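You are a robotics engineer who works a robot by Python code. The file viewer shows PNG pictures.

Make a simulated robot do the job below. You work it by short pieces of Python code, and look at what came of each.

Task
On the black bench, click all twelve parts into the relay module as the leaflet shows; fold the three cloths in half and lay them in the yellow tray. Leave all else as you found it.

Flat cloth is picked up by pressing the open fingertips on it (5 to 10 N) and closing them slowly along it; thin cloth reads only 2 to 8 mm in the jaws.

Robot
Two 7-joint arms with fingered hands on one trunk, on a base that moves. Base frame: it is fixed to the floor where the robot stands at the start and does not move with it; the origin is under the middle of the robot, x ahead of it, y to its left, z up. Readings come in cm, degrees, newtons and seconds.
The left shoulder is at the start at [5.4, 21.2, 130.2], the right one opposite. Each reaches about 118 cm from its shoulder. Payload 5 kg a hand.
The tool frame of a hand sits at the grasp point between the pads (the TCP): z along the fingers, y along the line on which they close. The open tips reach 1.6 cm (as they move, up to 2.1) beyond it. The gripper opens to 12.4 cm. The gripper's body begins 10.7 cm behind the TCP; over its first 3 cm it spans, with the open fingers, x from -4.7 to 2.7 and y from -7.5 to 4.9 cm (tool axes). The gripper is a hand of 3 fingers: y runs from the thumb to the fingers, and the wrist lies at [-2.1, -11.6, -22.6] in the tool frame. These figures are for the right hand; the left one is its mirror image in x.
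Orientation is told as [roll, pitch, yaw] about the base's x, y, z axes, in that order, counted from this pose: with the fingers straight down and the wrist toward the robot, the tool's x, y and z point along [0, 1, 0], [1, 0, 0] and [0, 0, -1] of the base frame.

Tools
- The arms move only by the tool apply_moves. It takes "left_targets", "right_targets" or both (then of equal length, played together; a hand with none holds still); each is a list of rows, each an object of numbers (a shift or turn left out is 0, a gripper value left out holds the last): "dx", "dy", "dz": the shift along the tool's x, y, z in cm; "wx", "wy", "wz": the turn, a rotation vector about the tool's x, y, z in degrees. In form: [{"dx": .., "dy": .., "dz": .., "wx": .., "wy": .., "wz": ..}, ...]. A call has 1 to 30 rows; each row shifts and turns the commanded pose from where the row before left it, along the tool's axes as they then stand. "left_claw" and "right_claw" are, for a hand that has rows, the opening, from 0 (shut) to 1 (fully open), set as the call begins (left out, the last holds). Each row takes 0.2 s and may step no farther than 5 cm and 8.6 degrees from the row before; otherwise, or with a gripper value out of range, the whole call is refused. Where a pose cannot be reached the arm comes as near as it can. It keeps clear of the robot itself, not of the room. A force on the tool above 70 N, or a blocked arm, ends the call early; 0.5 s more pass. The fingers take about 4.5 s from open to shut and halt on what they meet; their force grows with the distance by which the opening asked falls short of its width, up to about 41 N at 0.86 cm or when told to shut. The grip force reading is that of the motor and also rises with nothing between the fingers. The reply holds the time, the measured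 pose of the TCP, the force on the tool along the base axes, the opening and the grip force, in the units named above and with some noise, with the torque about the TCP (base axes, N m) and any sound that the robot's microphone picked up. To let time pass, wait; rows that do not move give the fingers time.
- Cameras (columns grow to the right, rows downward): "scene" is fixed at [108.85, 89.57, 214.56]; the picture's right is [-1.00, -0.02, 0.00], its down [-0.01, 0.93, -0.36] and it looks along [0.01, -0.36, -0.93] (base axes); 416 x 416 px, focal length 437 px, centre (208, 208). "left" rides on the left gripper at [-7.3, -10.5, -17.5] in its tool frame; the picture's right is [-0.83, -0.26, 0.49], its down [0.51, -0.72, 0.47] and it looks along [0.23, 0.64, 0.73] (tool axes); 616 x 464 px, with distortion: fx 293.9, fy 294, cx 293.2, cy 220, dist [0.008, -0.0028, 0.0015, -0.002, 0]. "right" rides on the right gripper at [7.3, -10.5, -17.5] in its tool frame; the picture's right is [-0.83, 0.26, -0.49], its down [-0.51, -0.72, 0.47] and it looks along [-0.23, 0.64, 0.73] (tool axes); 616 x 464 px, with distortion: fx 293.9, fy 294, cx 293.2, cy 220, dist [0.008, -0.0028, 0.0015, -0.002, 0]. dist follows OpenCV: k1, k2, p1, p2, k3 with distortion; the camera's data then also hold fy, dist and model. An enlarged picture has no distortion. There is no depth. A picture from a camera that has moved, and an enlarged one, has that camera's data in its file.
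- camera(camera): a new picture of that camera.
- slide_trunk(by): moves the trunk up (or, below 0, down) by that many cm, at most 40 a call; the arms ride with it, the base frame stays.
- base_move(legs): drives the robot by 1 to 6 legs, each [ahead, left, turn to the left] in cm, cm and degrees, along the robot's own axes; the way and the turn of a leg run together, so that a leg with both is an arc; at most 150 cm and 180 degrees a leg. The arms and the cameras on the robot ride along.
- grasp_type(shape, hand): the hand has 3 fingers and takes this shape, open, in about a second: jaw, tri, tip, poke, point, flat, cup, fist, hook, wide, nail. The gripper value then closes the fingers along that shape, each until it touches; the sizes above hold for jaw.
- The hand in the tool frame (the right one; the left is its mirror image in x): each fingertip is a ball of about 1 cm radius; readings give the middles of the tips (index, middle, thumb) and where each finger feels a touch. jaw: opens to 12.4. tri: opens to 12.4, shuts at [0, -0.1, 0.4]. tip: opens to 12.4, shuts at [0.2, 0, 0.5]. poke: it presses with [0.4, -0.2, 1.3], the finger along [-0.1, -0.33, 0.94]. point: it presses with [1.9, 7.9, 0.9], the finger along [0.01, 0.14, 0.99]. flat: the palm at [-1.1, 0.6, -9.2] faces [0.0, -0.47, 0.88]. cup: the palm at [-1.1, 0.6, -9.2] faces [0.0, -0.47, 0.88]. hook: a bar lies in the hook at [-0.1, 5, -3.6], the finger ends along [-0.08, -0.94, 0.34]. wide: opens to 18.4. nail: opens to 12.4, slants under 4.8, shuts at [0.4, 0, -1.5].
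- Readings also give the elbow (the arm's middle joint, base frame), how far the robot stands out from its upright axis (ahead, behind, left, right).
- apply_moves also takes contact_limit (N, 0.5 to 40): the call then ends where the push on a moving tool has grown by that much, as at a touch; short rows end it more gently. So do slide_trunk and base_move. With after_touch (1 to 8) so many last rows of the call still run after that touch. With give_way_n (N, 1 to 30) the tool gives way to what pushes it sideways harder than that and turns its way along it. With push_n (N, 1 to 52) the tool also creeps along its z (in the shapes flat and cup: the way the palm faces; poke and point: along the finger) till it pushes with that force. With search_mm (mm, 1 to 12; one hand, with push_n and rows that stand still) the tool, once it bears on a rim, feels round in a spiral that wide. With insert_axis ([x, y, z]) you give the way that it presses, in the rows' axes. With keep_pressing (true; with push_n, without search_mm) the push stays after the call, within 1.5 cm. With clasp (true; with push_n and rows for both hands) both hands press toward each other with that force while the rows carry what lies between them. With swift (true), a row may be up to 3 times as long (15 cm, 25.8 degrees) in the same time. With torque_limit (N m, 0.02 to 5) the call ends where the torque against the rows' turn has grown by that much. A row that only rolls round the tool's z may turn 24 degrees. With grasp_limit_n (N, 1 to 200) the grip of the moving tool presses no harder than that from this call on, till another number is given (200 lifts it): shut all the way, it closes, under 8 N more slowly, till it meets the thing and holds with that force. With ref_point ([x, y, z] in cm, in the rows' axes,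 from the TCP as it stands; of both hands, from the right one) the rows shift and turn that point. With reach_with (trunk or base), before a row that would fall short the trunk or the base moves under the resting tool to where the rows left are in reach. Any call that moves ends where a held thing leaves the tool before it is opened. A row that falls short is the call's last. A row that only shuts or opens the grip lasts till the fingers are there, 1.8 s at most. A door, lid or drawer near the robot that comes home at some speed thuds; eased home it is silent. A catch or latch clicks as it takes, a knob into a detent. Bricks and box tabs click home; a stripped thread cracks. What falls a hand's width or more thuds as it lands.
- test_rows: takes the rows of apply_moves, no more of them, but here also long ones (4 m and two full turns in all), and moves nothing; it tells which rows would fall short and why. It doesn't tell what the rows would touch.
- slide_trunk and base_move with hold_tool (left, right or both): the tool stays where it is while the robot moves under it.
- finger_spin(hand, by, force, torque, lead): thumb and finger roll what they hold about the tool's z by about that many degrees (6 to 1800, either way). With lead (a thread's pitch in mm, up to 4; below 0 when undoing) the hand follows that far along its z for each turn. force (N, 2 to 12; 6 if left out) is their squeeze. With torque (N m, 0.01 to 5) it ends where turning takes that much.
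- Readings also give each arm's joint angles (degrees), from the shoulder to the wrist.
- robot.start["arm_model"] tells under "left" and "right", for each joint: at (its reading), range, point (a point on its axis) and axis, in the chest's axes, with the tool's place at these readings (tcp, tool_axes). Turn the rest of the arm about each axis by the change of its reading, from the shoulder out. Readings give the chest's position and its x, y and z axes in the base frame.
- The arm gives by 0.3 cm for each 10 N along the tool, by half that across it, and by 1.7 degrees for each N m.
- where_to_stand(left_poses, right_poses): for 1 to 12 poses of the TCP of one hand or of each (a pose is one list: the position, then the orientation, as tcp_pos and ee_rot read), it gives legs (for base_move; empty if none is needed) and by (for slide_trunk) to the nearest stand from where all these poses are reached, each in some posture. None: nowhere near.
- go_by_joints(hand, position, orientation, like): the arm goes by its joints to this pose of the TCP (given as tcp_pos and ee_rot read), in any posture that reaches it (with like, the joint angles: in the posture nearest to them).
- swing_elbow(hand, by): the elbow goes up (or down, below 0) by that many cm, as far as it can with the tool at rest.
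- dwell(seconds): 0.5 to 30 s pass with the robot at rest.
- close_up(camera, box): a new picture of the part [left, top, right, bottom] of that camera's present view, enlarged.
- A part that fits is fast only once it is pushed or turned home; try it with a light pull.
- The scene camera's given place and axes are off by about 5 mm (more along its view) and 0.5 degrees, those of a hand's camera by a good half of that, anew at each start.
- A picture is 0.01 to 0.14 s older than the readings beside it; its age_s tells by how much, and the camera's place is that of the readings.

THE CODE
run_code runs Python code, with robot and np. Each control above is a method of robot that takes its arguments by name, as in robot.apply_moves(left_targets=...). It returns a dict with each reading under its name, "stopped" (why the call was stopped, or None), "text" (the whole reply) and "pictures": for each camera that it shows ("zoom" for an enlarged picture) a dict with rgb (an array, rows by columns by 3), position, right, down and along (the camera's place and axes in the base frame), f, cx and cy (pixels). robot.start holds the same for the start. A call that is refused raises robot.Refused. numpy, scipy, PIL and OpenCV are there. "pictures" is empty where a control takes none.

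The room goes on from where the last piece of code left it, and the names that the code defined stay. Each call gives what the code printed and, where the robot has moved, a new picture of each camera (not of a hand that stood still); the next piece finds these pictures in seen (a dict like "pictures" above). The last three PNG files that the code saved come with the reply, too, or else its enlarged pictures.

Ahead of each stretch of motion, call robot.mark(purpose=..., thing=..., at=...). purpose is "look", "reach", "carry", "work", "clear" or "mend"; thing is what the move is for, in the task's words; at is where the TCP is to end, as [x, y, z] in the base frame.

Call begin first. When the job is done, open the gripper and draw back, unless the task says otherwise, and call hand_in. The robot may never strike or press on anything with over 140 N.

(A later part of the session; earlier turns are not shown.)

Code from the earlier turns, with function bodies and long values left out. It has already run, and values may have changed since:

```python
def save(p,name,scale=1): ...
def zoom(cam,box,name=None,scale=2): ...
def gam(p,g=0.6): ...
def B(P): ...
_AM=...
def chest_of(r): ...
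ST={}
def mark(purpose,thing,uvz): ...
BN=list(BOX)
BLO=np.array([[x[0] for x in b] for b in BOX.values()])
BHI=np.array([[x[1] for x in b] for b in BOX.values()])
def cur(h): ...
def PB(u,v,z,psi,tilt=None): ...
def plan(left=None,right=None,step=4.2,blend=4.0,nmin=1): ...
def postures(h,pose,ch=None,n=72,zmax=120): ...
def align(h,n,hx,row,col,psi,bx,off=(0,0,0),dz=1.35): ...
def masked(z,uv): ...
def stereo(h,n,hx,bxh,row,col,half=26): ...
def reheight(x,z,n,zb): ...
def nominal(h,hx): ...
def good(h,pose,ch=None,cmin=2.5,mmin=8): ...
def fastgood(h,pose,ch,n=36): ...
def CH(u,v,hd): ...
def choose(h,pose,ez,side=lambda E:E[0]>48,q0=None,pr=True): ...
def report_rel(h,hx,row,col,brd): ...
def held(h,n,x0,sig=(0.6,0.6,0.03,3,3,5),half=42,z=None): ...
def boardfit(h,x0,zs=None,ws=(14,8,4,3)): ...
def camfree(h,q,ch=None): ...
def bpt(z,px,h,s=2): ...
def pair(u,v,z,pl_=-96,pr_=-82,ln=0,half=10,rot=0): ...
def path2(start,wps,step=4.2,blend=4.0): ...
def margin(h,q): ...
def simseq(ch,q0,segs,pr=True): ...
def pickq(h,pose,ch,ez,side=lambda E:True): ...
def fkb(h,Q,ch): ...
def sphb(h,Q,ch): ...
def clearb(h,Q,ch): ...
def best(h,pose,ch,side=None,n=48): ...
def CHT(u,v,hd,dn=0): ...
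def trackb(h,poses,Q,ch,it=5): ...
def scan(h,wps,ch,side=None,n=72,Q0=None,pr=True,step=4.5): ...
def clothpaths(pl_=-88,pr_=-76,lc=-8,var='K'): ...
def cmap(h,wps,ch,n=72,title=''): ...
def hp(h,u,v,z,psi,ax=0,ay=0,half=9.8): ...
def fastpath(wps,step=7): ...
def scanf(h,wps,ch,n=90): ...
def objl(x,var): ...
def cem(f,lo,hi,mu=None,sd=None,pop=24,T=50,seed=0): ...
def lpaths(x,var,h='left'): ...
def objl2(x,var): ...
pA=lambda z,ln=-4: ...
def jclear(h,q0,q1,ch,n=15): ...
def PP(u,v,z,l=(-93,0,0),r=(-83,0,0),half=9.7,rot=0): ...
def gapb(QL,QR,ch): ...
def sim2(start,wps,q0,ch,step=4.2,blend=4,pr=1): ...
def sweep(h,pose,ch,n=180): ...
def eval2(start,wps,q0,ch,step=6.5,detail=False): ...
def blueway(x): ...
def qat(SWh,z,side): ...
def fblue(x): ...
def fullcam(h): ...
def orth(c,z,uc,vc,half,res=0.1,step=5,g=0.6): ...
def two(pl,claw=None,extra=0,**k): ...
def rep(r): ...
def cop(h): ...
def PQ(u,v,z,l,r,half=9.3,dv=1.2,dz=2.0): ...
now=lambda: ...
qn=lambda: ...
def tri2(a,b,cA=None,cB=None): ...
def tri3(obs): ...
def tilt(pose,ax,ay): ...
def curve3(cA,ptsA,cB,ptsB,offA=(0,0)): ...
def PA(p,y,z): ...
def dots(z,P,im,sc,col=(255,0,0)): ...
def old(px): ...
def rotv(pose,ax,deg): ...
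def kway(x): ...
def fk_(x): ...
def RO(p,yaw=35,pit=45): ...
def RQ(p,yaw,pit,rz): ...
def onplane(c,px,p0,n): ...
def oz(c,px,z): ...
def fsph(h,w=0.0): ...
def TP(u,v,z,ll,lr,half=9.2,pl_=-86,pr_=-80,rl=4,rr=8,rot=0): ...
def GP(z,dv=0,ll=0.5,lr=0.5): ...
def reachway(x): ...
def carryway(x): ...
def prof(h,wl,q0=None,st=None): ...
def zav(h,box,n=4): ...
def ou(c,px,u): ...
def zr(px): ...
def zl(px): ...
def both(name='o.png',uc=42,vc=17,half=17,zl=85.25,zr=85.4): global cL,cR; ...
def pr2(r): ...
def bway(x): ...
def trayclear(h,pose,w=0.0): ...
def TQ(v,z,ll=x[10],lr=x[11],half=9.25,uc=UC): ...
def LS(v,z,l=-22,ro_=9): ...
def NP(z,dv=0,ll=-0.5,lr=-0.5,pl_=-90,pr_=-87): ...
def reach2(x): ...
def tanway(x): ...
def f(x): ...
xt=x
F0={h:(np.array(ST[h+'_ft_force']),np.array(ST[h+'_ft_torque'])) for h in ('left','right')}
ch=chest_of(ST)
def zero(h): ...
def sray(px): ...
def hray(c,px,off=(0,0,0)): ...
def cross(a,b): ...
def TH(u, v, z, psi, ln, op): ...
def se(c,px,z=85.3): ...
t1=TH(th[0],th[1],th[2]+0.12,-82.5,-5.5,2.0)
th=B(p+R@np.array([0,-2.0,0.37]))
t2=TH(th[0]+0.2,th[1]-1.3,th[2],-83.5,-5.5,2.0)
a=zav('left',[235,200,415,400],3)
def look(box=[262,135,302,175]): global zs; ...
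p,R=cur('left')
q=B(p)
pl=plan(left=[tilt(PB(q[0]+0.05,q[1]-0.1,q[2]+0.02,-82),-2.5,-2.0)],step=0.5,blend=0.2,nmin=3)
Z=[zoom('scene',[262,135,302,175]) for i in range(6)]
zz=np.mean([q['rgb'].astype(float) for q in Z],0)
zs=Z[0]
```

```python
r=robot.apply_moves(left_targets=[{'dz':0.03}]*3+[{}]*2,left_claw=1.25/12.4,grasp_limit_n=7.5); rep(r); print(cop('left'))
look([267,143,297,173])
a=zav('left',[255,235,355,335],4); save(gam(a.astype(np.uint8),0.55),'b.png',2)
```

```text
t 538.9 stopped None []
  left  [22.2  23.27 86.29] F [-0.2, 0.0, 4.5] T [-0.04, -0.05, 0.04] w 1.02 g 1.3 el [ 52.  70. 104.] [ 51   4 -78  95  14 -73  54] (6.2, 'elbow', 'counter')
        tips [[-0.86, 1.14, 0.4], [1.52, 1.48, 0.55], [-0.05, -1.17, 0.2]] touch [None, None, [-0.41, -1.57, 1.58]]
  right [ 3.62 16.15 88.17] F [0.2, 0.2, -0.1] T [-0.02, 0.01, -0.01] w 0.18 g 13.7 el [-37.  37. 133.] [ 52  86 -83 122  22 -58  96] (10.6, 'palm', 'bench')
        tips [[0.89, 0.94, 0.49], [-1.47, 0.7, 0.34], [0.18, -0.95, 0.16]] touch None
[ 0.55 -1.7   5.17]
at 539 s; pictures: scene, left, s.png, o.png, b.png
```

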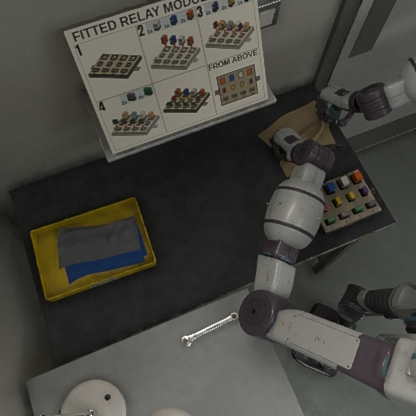

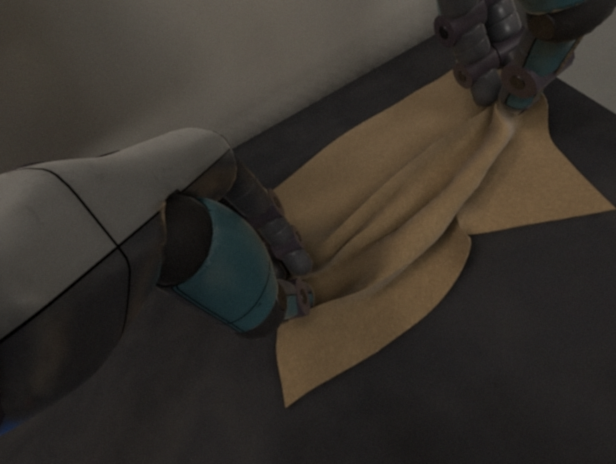

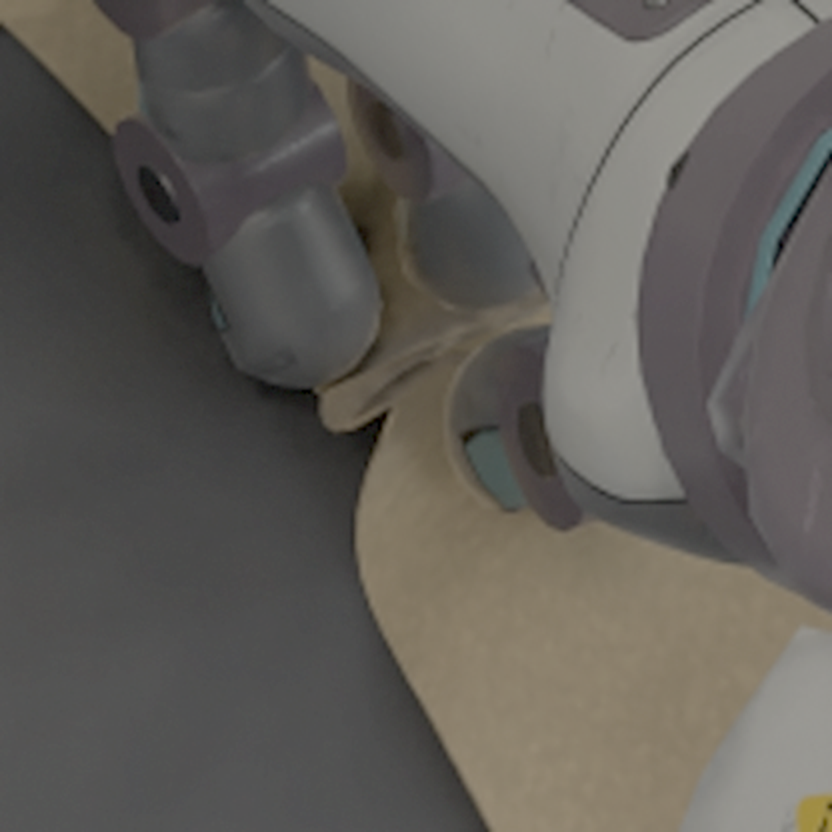

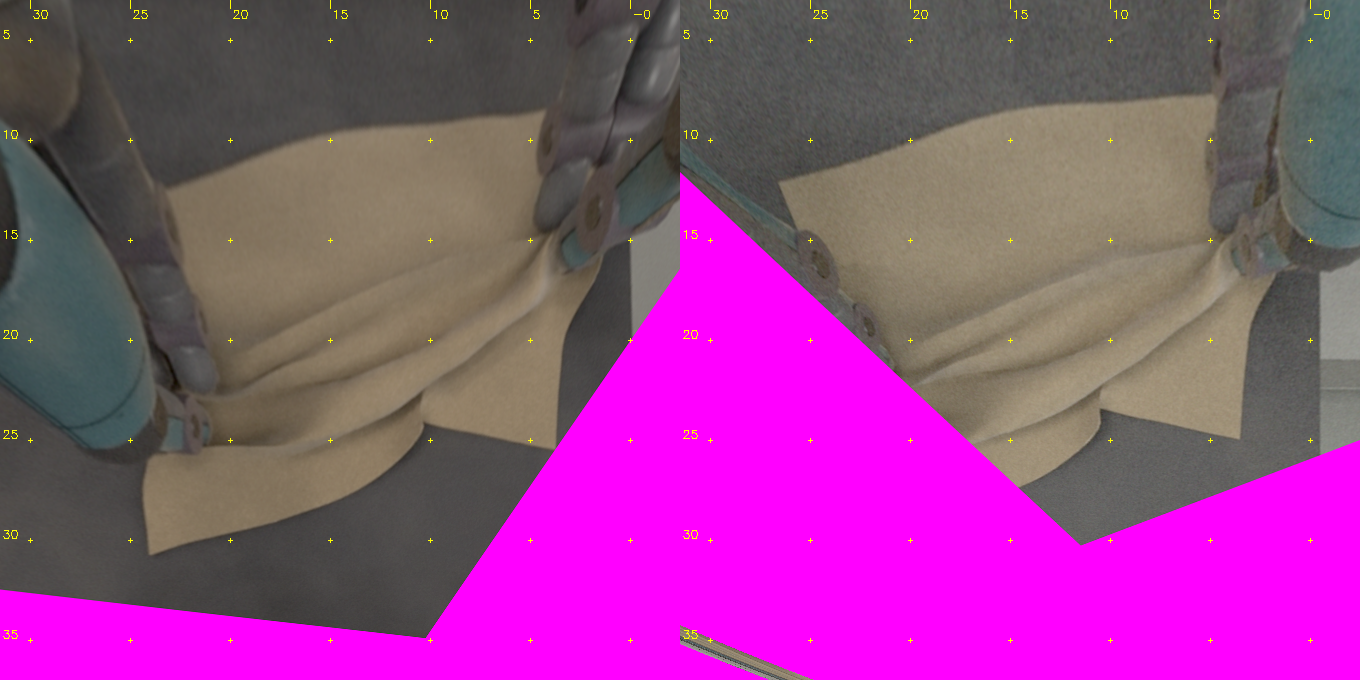

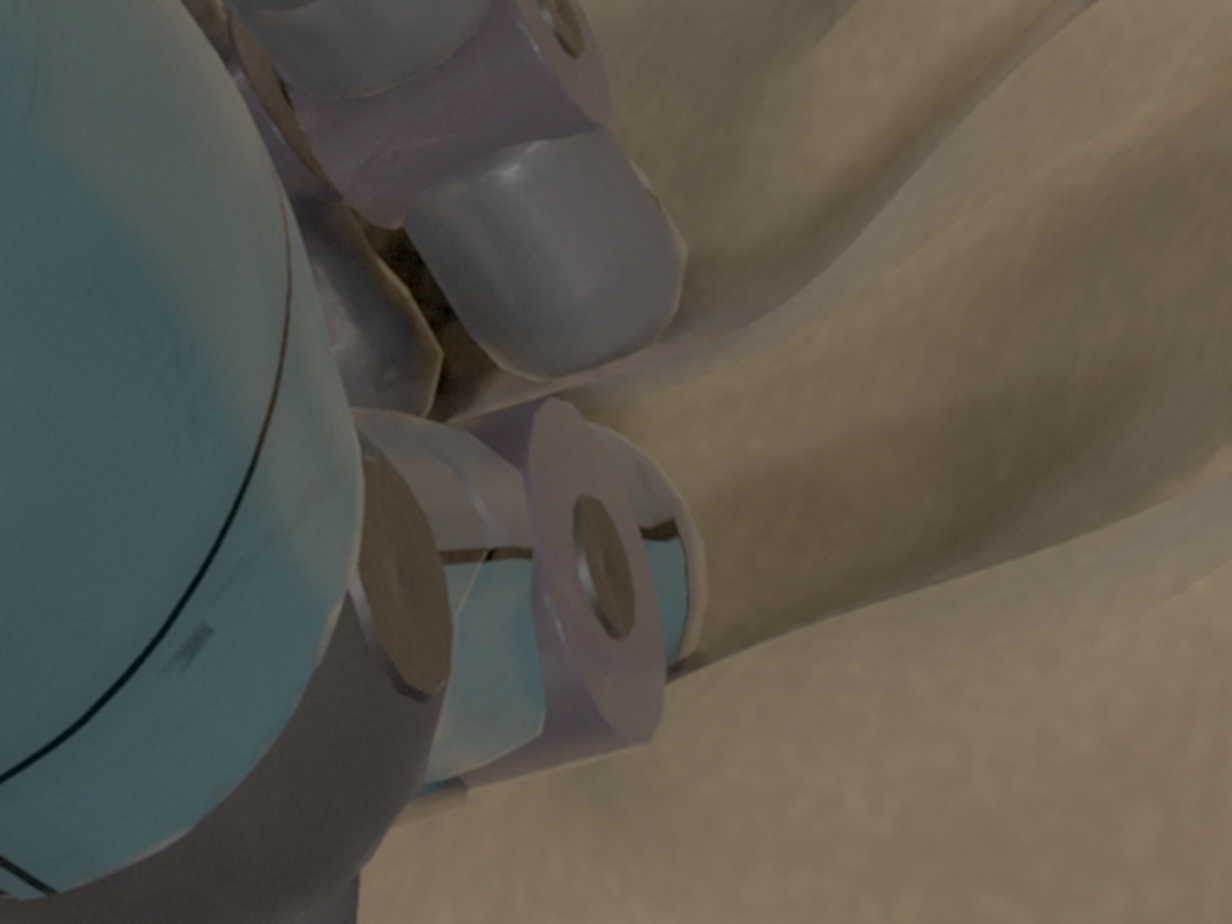

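```python
r=robot.apply_moves(left_targets=[{'dz':0.02}]*2+[{}]*4,left_claw=0.0,grasp_limit_n=14); rep(r); print(cop('left'))
look([267,143,297,173])
a=zav('left',[255,235,355,335],4); save(gam(a.astype(np.uint8),0.55),'b.png',2)
```

```text
t 540.6 stopped None []
  left  [22.18 23.23 86.24] F [-0.6, 0.7, 4.9] T [-0.11, -0.07, 0.06] w 0.66 g 13.7 el [ 52.  70. 104.] [ 51   4 -78  95  14 -73  54] (6.2, 'elbow', 'counter')
        tips [[-0.8, 1.05, 0.38], [1.49, 1.01, 0.26], [-0.14, -0.86, 0.18]] touch [None, None, [-0.6, -1.26, 1.57]]
  right [ 3.62 16.17 88.17] F [0.2, 0.2, -0.1] T [-0.02, -0.01, 0.01] w 0.18 g 14.4 el [-37.  37. 133.] [ 52  86 -83 122  22 -58  96] (10.6, 'palm', 'bench')
        tips [[0.89, 0.94, 0.49], [-1.47, 0.7, 0.34], [0.18, -0.95, 0.16]] touch None
[ 0.18 -0.09  5.6 ]
at 541 s; pictures: scene, left, s.png, o.png, b.png
```

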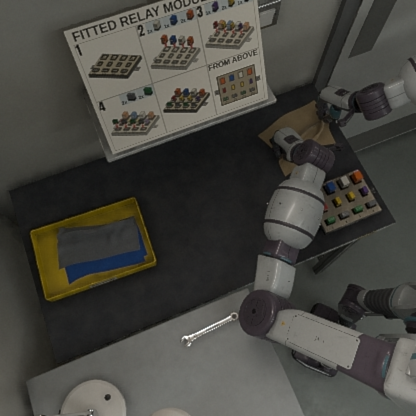

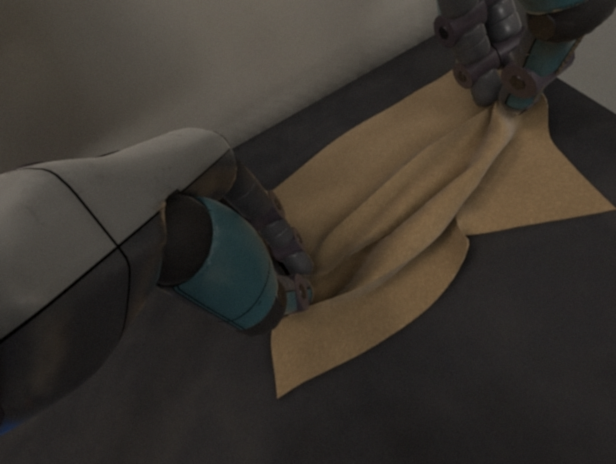

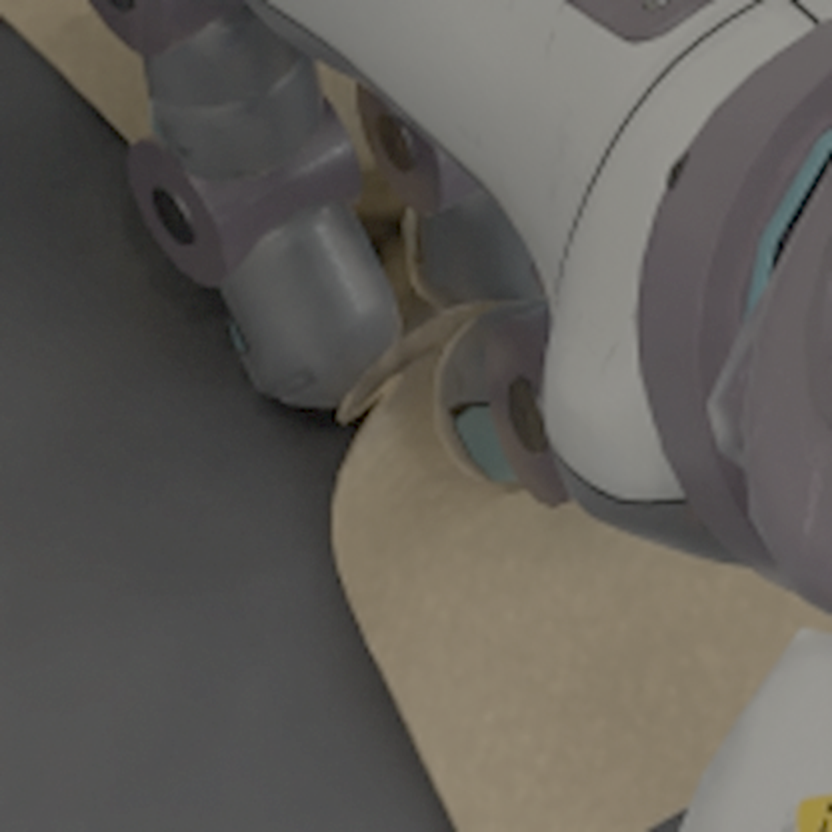

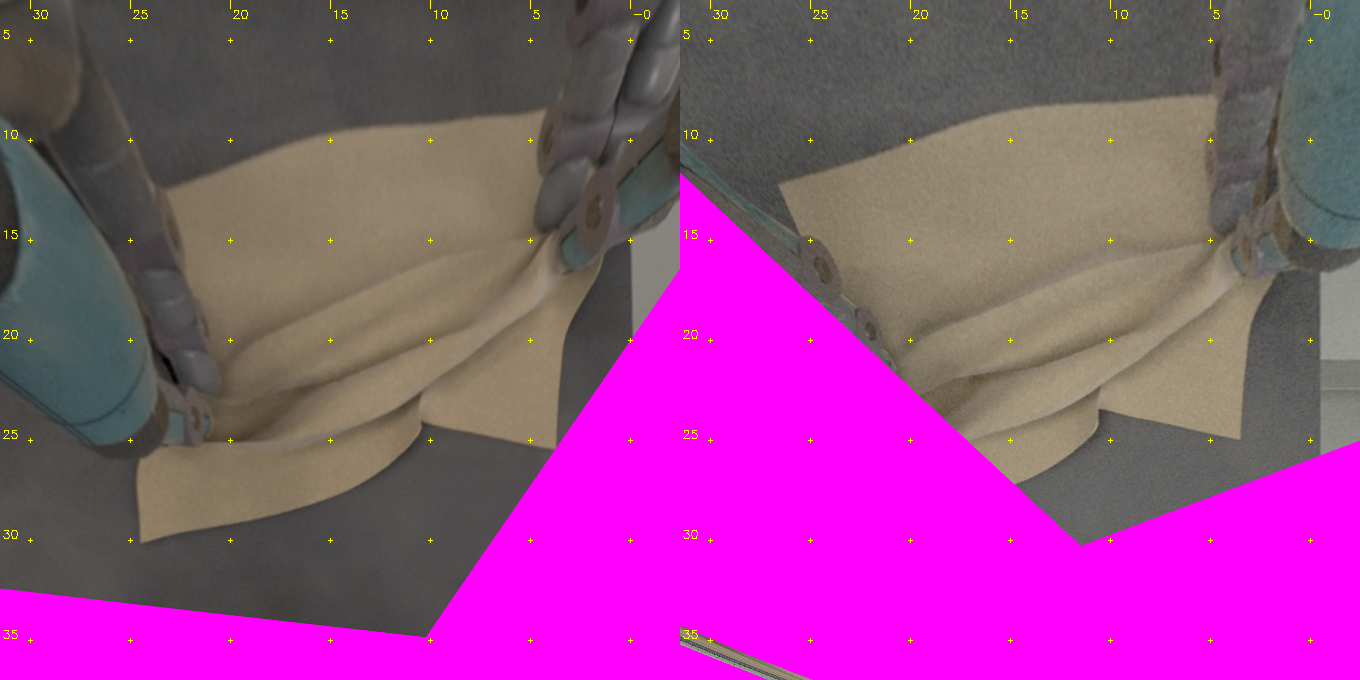

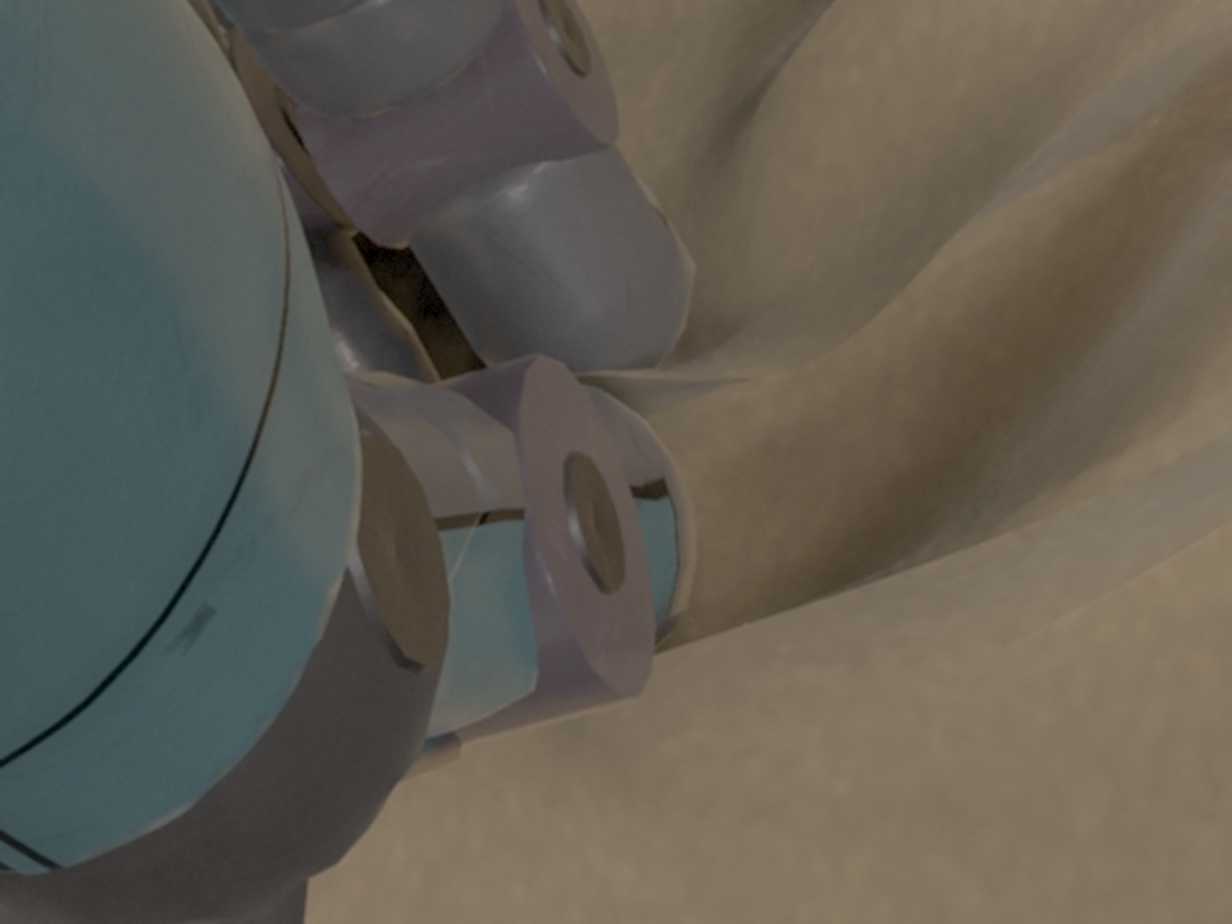

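```python
mark('carry','tan cloth',[22.2,23.1,89.6])
L=[tilt(PB(22.18,23.23,87.6,-82),-2.5,-2),tilt(PB(22.2,23.1,89.6,-82),-2.0,-1.5)]
Rr=[PB(3.62,16.4,88.8,-83),PB(3.5,17.0,89.9,-81.5)]
sim2(now(),[{'left':a,'right':b} for a,b in zip(L,Rr)],qn(),ch,step=1.0,blend=1)
pl=plan(left=L,right=Rr,step=0.7,blend=1); r=two(pl)
look([257,128,307,178])
a=zav('left',[235,200,415,420],4); save(gam(a.astype(np.uint8),0.55),'b.png',1)
```

```text
left  clear 6.6 ('elbow', 'counter') @0/6 marg 27 j2 @5 q4 95..97 end [ 53   4 -77  97  16 -77  54] [ 52  68 105]
  right clear 10.8 ('palm', 'bench') @0/6 marg 19 j4 @5 q4 123..125 end [ 53  88 -82 125  23 -57  95] [-37  38 135]
  gap (np.float64(2.3), 'cam', 'cam', 5)
t 542.5 stopped None []
  left  [22.24 23.11 89.3 ] F [-0.5, 0.2, -1.2] T [-0.12, -0.1, 0.04] w 0.66 g 13.9 el [ 52.  69. 105.] [ 52   4 -76  97  16 -77  54] (7.1, 'elbow', 'counter')
        tips [[-0.83, 1.0, 0.32], [1.42, 0.99, 0.27], [-0.14, -0.86, 0.18]] touch None
  right [ 3.53 16.99 89.9 ] F [0.2, 0.2, -0.6] T [-0.04, -0.01, 0.0] w 0.18 g 14.1 el [-37.  38. 135.] [ 53  88 -82 125  23 -58  95] (12.4, 'palm', 'bench')
        tips [[0.89, 0.94, 0.49], [-1.47, 0.7, 0.34], [0.18, -0.95, 0.16]] touch None
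at 543 s; pictures: scene, right, left, s.png, o.png, b.png
```

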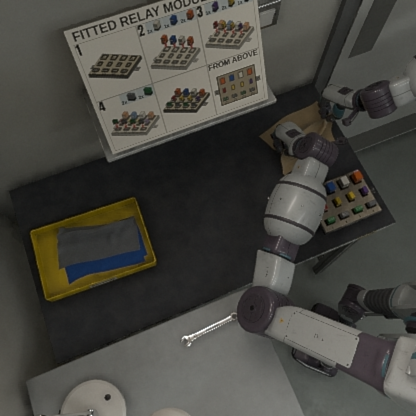

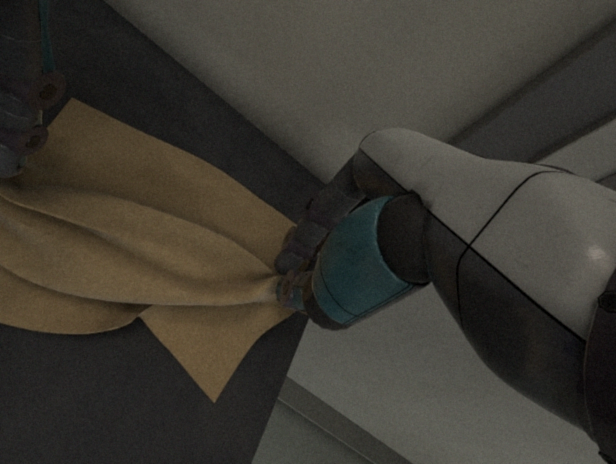

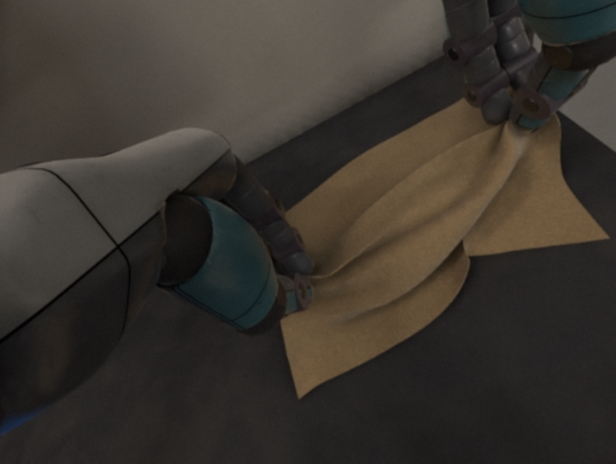

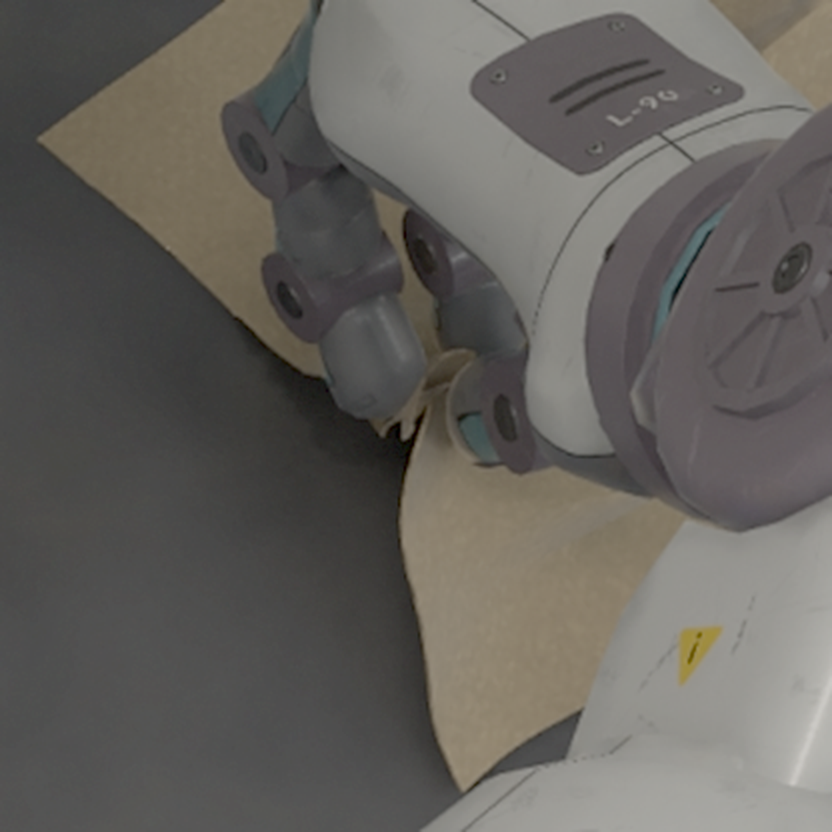

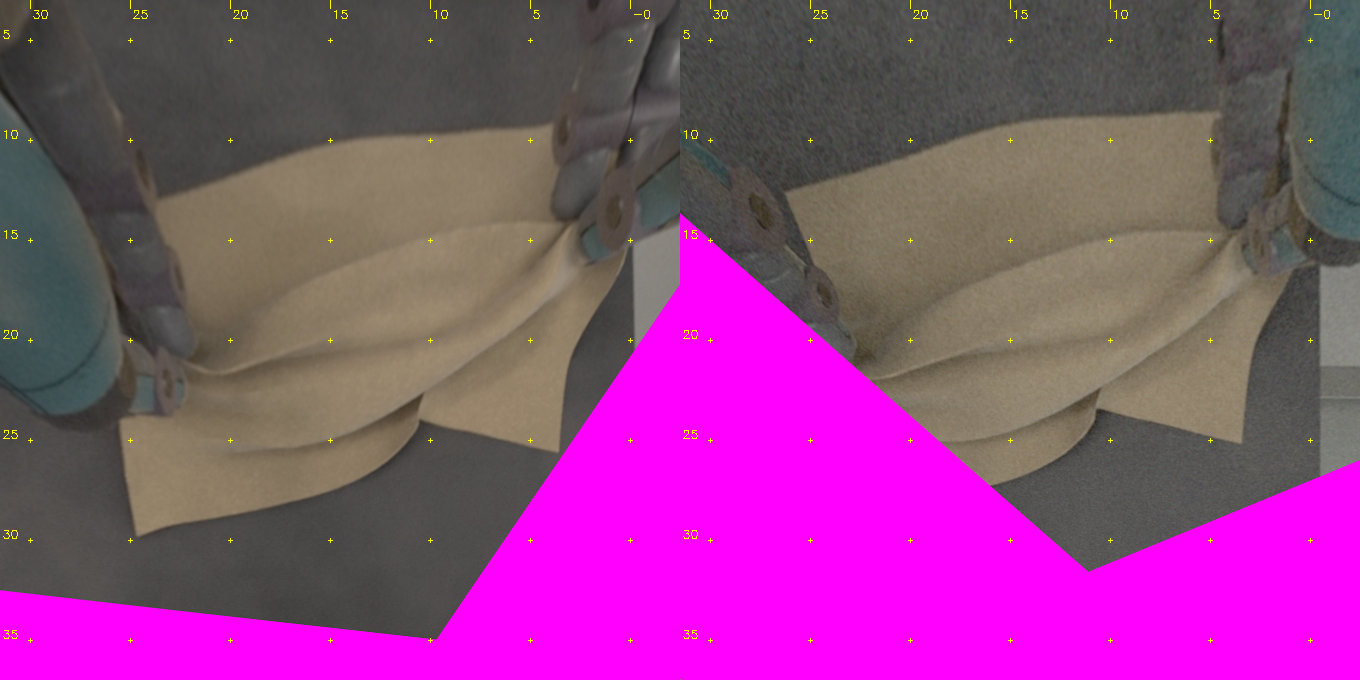

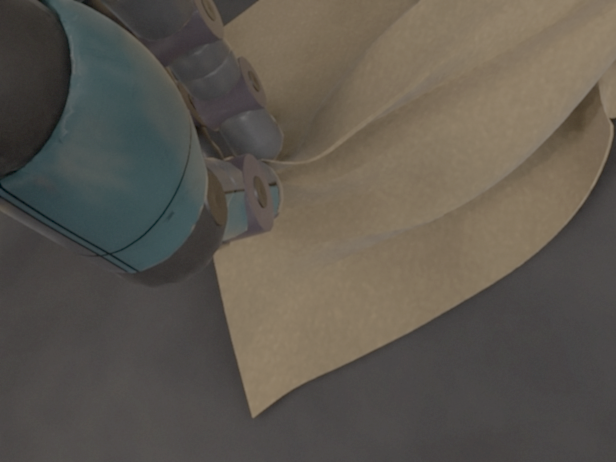

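```python
HT=9.9
ch=chest_of(ST)
wp=tanway(xt)
for w in wp: print({h:np.round(B(w[h][0]),1).tolist() for h in w})
a=TP(15.0,21.0,94,-1,-5,pl_=-92,pr_=-88,rl=-1,rr=0,half=HT,rot=10)
q=sim2(now(),[a]+wp[1:],qn(),ch,step=3)
print(_AM['left']['rg'],_AM['right']['rg'])
```

```text
{'left': [24.3, 18.9, 93.0], 'right': [4.6, 18.5, 93.2]}
{'left': [41.7, 21.7, 97.0], 'right': [21.9, 21.2, 97.2]}
{'left': [61.9, 29.0, 99.5], 'right': [42.1, 28.6, 99.6]}
{'left': [77.9, 32.0, 100.3], 'right': [58.1, 31.6, 100.4]}
{'left': [93.9, 38.0, 100.3], 'right': [74.1, 37.9, 100.4]}
{'left': [97.2, 38.4, 97.5], 'right': [77.4, 38.6, 97.6]}
  left  clear -3.0 ('fore', 'lampH') @24/29 marg 27 j2 @0 q4 71..99 end [ 52  48 -44  71  87 -32 -28] [ 73  96 116]
  right clear 5.3 ('palm', 'shelf') @10/29 marg 11 j4 @5 q4 74..133 end [ 70  -2 -78  74  17 -96 103] [ 28  39 117]
  gap (np.float64(1.6), 'cam', 'cam', 1)
[[ -66.  170.]
 [ -23.  147.]
 [-147.  147.]
 [   2.  144.]
 [-164.  164.]
 [-115.  115.]
 [-172.  172.]] [[ -66.  170.]
 [ -23.  147.]
 [-147.  147.]
 [   2.  144.]
 [-164.  164.]
 [-115.  115.]
 [-172.  172.]]
at 543 s; pictures: none, as the robot has not moved
```

```python
print([(n,l.tolist(),h_.tolist()) for n,l,h_ in zip(BN,BLO,BHI)])
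prof('left',[w['left'] for w in [a]+wp[1:]])
```

```text
[('bench', [0.0, 0.0, 0.0], [110.0, 57.0, 85.0]), ('counter', [51.5, 58.5, 0.0], [117.0, 200.0, 89.4]), ('shelf', [29.5, -3.0, 118.2], [76.0, 21.0, 160.0]), ('wall', [-100.0, -50.0, 0.0], [200.0, -2.0, 250.0]), ('wall2', [117.0, -50.0, 0.0], [200.0, 200.0, 250.0]), ('lampH', [76.5, 77.5, 120.0], [89.0, 90.0, 140.0]), ('lampB', [93.0, 64.0, 89.0], [111.0, 84.0, 94.0]), ('tray', [73.0, 18.5, 85.0], [106.5, 41.6, 89.0]), ('br1', [32.0, -2.0, 113.0], [33.0, 9.0, 119.0]), ('br2', [72.0, -2.0, 113.0], [73.5, 9.0, 119.0]), ('lampA0', [99.9, 70.9, 91.3], [103.9, 75.9, 97.3]), ('lampA1', [101.20000000000002, 70.525, 96.925], [105.20000000000002, 75.525, 102.925]), ('lampA2', [102.5, 70.15, 102.55], [106.5, 75.15, 108.55]), ('lampA3', [103.79999999999998, 69.775, 108.175], [107.79999999999998, 74.775, 114.175]), ('lampA4', [105.1, 69.4, 113.8], [109.1, 74.4, 119.8]), ('board', [2.5, 36.5, 85.0], [23.0, 53.0, 88.0]), ('lampU0', [104.1, 68.9, 113.8], [110.1, 74.9, 119.8]), ('lampU1', [99.48, 70.92000000000002, 116.64], [105.48, 76.92000000000002, 122.64]), ('lampU2', [94.85999999999999, 72.94, 119.48], [100.85999999999999, 78.94, 125.48]), ('lampU3', [90.24, 74.96000000000001, 122.32], [96.24, 80.96000000000001, 128.32]), ('lampU4', [85.62, 76.98, 125.16], [91.62, 82.98, 131.16]), ('lampU5', [81.0, 79.0, 128.0], [87.0, 85.0, 134.0]), ('relays', [3.5, 38.0, 85.0], [21.5, 42.0, 90.5])]
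[23 23 90] [ 53   4 -76  98  17 -78  53] 7.9 ('elbow', 'counter') [ 53  68 105]
[24 23 93] [ 55   5 -74  99  20 -79  51] 9.0 ('wrist', 'shelf') [ 54  68 106]
[28 23 95] [ 57   8 -72  99  25 -77  47] 7.3 ('palm', 'shelf') [ 56  69 108]
[32 22 95] [ 58  11 -70  99  30 -74  41] 6.5 ('palm', 'shelf') [ 59  70 109]
[36 22 96] [ 60  14 -69  98  37 -70  34] 5.8 ('palm', 'shelf') [ 61  71 110]
[40 22 97] [ 61  17 -67  96  43 -67  28] 5.1 ('palm', 'shelf') [ 63  72 112]
[44 23 97] [ 62  20 -66  95  48 -65  22] 4.6 ('palm', 'shelf') [ 65  74 113]
[48 24 98] [ 62  24 -65  96  51 -64  19] 4.5 ('palm', 'shelf') [ 67  76 113]
[51 25 98] [ 62  27 -64  96  54 -63  16] 2.9 ('elbow', 'lampH') [ 69  79 114]
[55 27 99] [ 62  31 -62  96  57 -61  12] 1.2 ('elbow', 'lampH') [ 70  81 115]
[59 28 99] [ 62  34 -61  95  61 -60   8] 0.1 ('elbow', 'lampH') [ 71  83 115]
[ 63  29 100] [ 62  36 -60  94  64 -59   5] -0.7 ('elbow', 'lampH') [ 72  85 116]
[ 67  30 100] [ 61  39 -58  92  66 -56   1] -2.0 ('elbow', 'lampH') [ 73  87 116]
[ 71  31 100] [ 61  41 -56  90  68 -54  -2] -2.6 ('elbow', 'lampH') [ 73  89 117]
[ 75  31 100] [ 60  42 -55  88  71 -51  -6] -2.9 ('elbow', 'lampH') [ 74  90 117]
[ 79  32 100] [ 59  44 -53  86  73 -48  -9] -2.4 ('elbow', 'lampH') [ 74  92 117]
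[ 83  34 100] [ 58  46 -51  84  74 -44 -11] -1.9 ('fore', 'lampH') [ 74  94 117]
[ 86  35 100] [ 56  48 -49  83  75 -40 -11] -2.4 ('fore', 'lampH') [ 74  95 117]
[ 90  37 100] [ 54  49 -48  81  76 -36 -12] -3.0 ('fore', 'lampH') [ 74  97 117]
[ 94  38 100] [ 53  50 -46  78  80 -32 -17] -2.2 ('fore', 'lampH') [ 74  98 117]
[96 38 98] [ 52  49 -45  73  85 -32 -24] -1.2 ('fore', 'lampH') [ 74  97 116]
[97 38 98] [ 52  48 -44  71  88 -32 -28] -0.5 ('fore', 'lampH') [ 74  96 116]
at 543 s; pictures: none, as the robot has not moved
```

```python
for nm_,w in [('now',cur('left'))]+[(k,x_['left']) for k,x_ in zip('abcdef',[a]+wp[1:])]:
    print(nm_,np.round(B(w[0])))
    Ps=postures('left',w,ch,n=120,zmax=119)
    for Qx,E,m,c in Ps:
        cb=clearb('left',Qx[None],ch)
        if E[2]>95: print('    ',np.round(Qx).astype(int),np.round(E).astype(int),'m%.0f'%m,round(cb[0][0],1),cb[1][0])
```

```text
16  85  26 -91 -46] [ 49  70 102] m19 5.2 ('elbow', 'counter')
     [ 43  -2  14  85  28 -90 -44] [ 50  71 101] m21 5.0 ('elbow', 'counter')
     [ 43   0  12  85  30 -89 -42] [ 51  72 101] m23 5.0 ('elbow', 'counter')
     [ 42   2  10  85  32 -88 -40] [ 52  74 101] m25 5.0 ('elbow', 'counter')
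     [ 42   4   7  85  34 -87 -39] [ 53  75 101] m27 5.1 ('elbow', 'counter')
     [ 42   6   5  85  36 -86 -37] [ 54  76 101] m29 5.0 ('elbow', 'counter')
e [ 94.  38. 100.]
     [ 39  19   6  79  50 -63 -35] [ 60  85 102] m42 5.2 ('elbow', 'counter')
     [ 39  21   4  79  52 -62 -33] [ 61  86 102] m44 5.4 ('elbow', 'counter')
     [ 39  23   2  79  53 -60 -32] [ 62  87 102] m46 5.7 ('elbow', 'counter')
     [ 39  25  -1  79  55 -59 -31] [ 63  88 103] m48 5.9 ('fore', 'lampH')
     [ 39  27  -3  79  56 -57 -29] [ 64  89 103] m50 5.4 ('fore', 'lampH')
     [ 39  29  -5  79  58 -55 -28] [ 64  90 104] m52 4.9 ('fore', 'lampH')
     [ 39  30  -8  79  60 -54 -27] [ 65  91 105] m53 4.4 ('fore', 'lampH')
     [ 40  32 -10  79  61 -52 -26] [ 66  92 105] m55 4.0 ('fore', 'lampH')
     [ 40  34 -13  79  63 -50 -24] [ 67  93 106] m57 3.5 ('fore', 'lampH')
     [ 41  36 -16  79  64 -49 -23] [ 68  94 107] m59 3.0 ('fore', 'lampH')
     [ 41  38 -18  79  66 -47 -22] [ 68  94 108] m61 2.4 ('fore', 'lampH')
     [ 42  39 -21  79  67 -45 -21] [ 69  95 109] m62 1.9 ('fore', 'lampH')
     [ 43  41 -24  79  68 -43 -20] [ 70  96 110] m64 1.3 ('fore', 'lampH')
     [ 44  43 -27  79  70 -41 -19] [ 71  96 111] m65 0.7 ('fore', 'lampH')
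     [ 45  44 -31  79  71 -39 -18] [ 71  97 112] m65 0.1 ('fore', 'lampH')
     [ 47  46 -34  79  73 -37 -17] [ 72  97 113] m65 -0.5 ('fore', 'lampH')
     [ 48  47 -38  79  74 -36 -16] [ 73  98 114] m65 -1.1 ('fore', 'lampH')
     [ 50  49 -41  79  76 -34 -15] [ 73  98 115] m65 -1.8 ('fore', 'lampH')
     [ 52  50 -45  79  77 -32 -14] [ 74  98 117] m65 -2.5 ('fore', 'lampH')
     [ 54  51 -49  79  79 -30 -13] [ 74  98 118] m65 -3.1 ('fore', 'lampH')
     [ 71 -18  77  79  -4 -86 -85] [ 48  56 118] m5 9.6 ('wrist', 'lampU1')
     [ 69 -17  74  79  -2 -86 -83] [ 48  57 117] m6 9.6 ('wrist', 'lampU1')
     [ 67 -17  71  79   1 -86 -81] [ 48  57 115] m6 9.5 ('wrist', 'lampU1')
     [ 65 -16  68  79   3 -86 -79] [ 48  58 114] m7 9.5 ('wrist', 'lampU1')
     [ 63 -15  65  79   5 -86 -77] [ 48  59 113] m8 9.5 ('wrist', 'lampU1')
     [ 62 -14  62  79   7 -85 -75] [ 48  60 112] m9 9.4 ('wrist', 'lampU1')
     [ 60 -14  60  79   9 -85 -73] [ 48  61 111] m9 9.4 ('wrist', 'lampU1')
     [ 58 -13  57  79  11 -85 -71] [ 49  61 110] m10 9.3 ('wrist', 'lampU1')
     [ 57 -12  54  79  13 -84 -69] [ 49  62 109] m11 9.3 ('wrist', 'lampU1')
     [ 55 -10  52  79  15 -84 -67] [ 49  63 108] m13 9.3 ('wrist', 'lampU1')
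     [ 54  -9  49  79  17 -83 -65] [ 49  64 107] m14 9.2 ('wrist', 'lampU1')
     [ 53  -8  46  79  19 -83 -63] [ 50  65 106] m15 9.1 ('elbow', 'counter')
     [ 51  -7  44  79  21 -82 -61] [ 50  66 105] m16 8.3 ('elbow', 'counter')
     [ 50  -5  41  79  23 -81 -59] [ 51  68 105] m18 7.7 ('elbow', 'counter')
     [ 49  -4  39  79  25 -80 -58] [ 51  69 104] m19 7.1 ('elbow', 'counter')
     [ 48  -3  36  79  27 -80 -56] [ 52  70 103] m20 6.6 ('elbow', 'counter')
     [ 47  -1  34  79  29 -79 -54] [ 52  71 103] m22 6.1 ('elbow', 'counter')
     [ 46   1  32  79  31 -78 -52] [ 53  72 102] m24 5.8 ('elbow', 'counter')
     [ 45   2  29  79  33 -77 -50] [ 53  73 102] m25 5.5 ('elbow', 'counter')
     [ 44   4  27  79  35 -76 -49] [ 54  75 102] m27 5.2 ('elbow', 'counter')
     [ 43   5  25  79  36 -74 -47] [ 55  76 101] m28 5.1 ('elbow', 'counter')
     [ 42   7  22  79  38 -73 -45] [ 55  77 101] m30 5.0 ('elbow', 'counter')
     [ 42   9  20  79  40 -72 -44] [ 56  78 101] m32 5.1 ('elbow', 'counter')
     [ 41  11  18  79  42 -71 -42] [ 57  79 101] m34 5.2 ('elbow', 'counter')
     [ 41  12  16  79  43 -69 -41] [ 57  80 101] m35 5.2 ('elbow', 'counter')
     [ 40  14  13  79  45 -68 -39] [ 58  82 101] m37 5.1 ('elbow', 'counter')
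     [ 40  16  11  79  47 -66 -38] [ 59  83 101] m39 5.0 ('elbow', 'counter')
     [ 39  18   9  79  49 -65 -36] [ 60  84 101] m41 5.1 ('elbow', 'counter')
f [97. 38. 98.]
     [ 41  22   5  71  55 -60 -41] [ 62  85 103] m45 6.7 ('elbow', 'counter')
     [ 41  23   3  71  57 -59 -40] [ 63  86 104] m46 6.9 ('elbow', 'counter')
     [ 41  25   0  71  59 -57 -39] [ 64  87 104] m48 7.0 ('fore', 'lampH')
     [ 41  27  -2  71  61 -56 -38] [ 64  88 104] m50 6.6 ('fore', 'lampH')
     [ 41  28  -5  71  63 -54 -37] [ 65  89 105] m51 6.1 ('fore', 'lampH')
     [ 41  30  -7  71  65 -53 -36] [ 66  90 105] m53 5.7 ('fore', 'lampH')
     [ 42  32 -10  71  66 -51 -35] [ 66  91 106] m55 5.2 ('fore', 'lampH')
     [ 42  33 -13  71  68 -49 -34] [ 67  91 107] m56 4.7 ('fore', 'lampH')
     [ 43  35 -16  71  70 -48 -33] [ 68  92 108] m58 4.3 ('fore', 'lampH')
     [ 43  36 -18  71  72 -46 -32] [ 69  93 108] m59 3.8 ('fore', 'lampH')
     [ 44  38 -21  71  74 -44 -31] [ 69  93 109] m61 3.3 ('fore', 'lampH')
     [ 45  40 -24  71  76 -42 -31] [ 70  94 110] m63 2.7 ('fore', 'lampH')
     [ 46  41 -27  71  77 -41 -30] [ 71  95 111] m64 2.2 ('fore', 'lampH')
     [ 47  43 -31  71  79 -39 -30] [ 71  95 112] m66 1.7 ('fore', 'lampH')
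     [ 48  44 -34  71  81 -37 -29] [ 72  95 113] m67 1.1 ('fore', 'lampH')
     [ 49  45 -37  71  84 -35 -29] [ 72  96 114] m68 0.5 ('fore', 'lampH')
     [ 51  47 -41  71  86 -34 -28] [ 73  96 115] m69 -0.0 ('fore', 'lampH')
     [ 53  48 -45  71  88 -32 -28] [ 74  96 116] m69 -0.6 ('fore', 'lampH')
     [ 54  49 -49  71  90 -30 -28] [ 74  97 117] m69 -1.2 ('fore', 'lampH')
     [ 56  50 -53  71  93 -28 -28] [ 75  97 118] m69 -1.8 ('fore', 'lampH')
     [ 73 -13  82  71  -6 -83 -89] [ 52  57 119] m10 8.4 ('wrist', 'lampU0')
     [ 71 -13  79  71  -3 -83 -87] [ 52  58 118] m10 8.3 ('wrist', 'lampU0')
     [ 69 -12  76  71  -1 -83 -85] [ 52  59 117] m11 8.3 ('wrist', 'lampU0')
     [ 68 -12  73  71   1 -83 -84] [ 52  59 116] m11 8.2 ('wrist', 'lampU0')
     [ 66 -11  71  71   3 -83 -82] [ 52  60 115] m12 8.2 ('wrist', 'lampU0')
     [ 65 -11  68  71   5 -83 -80] [ 52  60 113] m12 8.1 ('wrist', 'lampU0')
     [ 63 -10  65  71   8 -83 -78] [ 52  61 112] m13 8.1 ('wrist', 'lampU0')
     [ 62  -9  62  71  10 -83 -76] [ 52  62 112] m14 8.1 ('wrist', 'lampU0')
     [ 60  -8  60  71  12 -82 -75] [ 52  63 111] m15 8.0 ('wrist', 'lampU0')
     [ 59  -8  57  71  14 -82 -73] [ 52  64 110] m15 8.0 ('wrist', 'lampU0')
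     [ 57  -7  54  71  16 -81 -71] [ 52  65 109] m16 7.9 ('wrist', 'lampU0')
     [ 56  -6  52  71  18 -81 -69] [ 53  65 108] m17 7.9 ('wrist', 'lampU0')
     [ 55  -5  49  71  20 -80 -68] [ 53  66 107] m18 7.9 ('wrist', 'lampU0')
     [ 53  -3  46  71  22 -80 -66] [ 53  67 107] m20 7.8 ('wrist', 'lampU0')
     [ 52  -2  44  71  25 -79 -64] [ 53  68 106] m21 7.8 ('wrist', 'lampU0')
     [ 51  -1  41  71  27 -78 -62] [ 54  69 105] m22 7.7 ('wrist', 'lampU0')
     [ 50   0  39  71  29 -77 -61] [ 54  70 105] m23 7.7 ('wrist', 'lampU0')
     [ 49   2  36  71  31 -76 -59] [ 55  71 104] m25 7.5 ('elbow', 'counter')
     [ 48   3  34  71  33 -75 -58] [ 55  73 104] m26 7.1 ('elbow', 'counter')
     [ 47   4  31  71  35 -74 -56] [ 56  74 103] m27 6.8 ('elbow', 'counter')
     [ 46   6  29  71  37 -73 -55] [ 56  75 103] m29 6.6 ('elbow', 'counter')
     [ 45   7  27  71  39 -72 -53] [ 57  76 103] m30 6.5 ('elbow', 'counter')
     [ 45   9  24  71  41 -71 -52] [ 57  77 103] m32 6.5 ('elbow', 'counter')
     [ 44  10  22  71  42 -70 -50] [ 58  78 102] m33 6.5 ('elbow', 'counter')
     [ 43  12  19  71  44 -69 -49] [ 58  79 102] m35 6.4 ('fore', 'counter')
     [ 43  13  17  71  46 -67 -47] [ 59  80 102] m36 6.4 ('fore', 'counter')
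     [ 42  15  15  71  48 -66 -46] [ 60  81 102] m38 6.4 ('fore', 'counter')
     [ 42  17  12  71  50 -65 -45] [ 60  82 103] m40 6.5 ('elbow', 'counter')
     [ 42  18  10  71  52 -63 -44] [ 61  83 103] m41 6.5 ('elbow', 'counter')
     [ 41  20   8  71  54 -62 -42] [ 62  84 103] m43 6.5 ('elbow', 'counter')
at 543 s; pictures: none, as the robot has not moved
```

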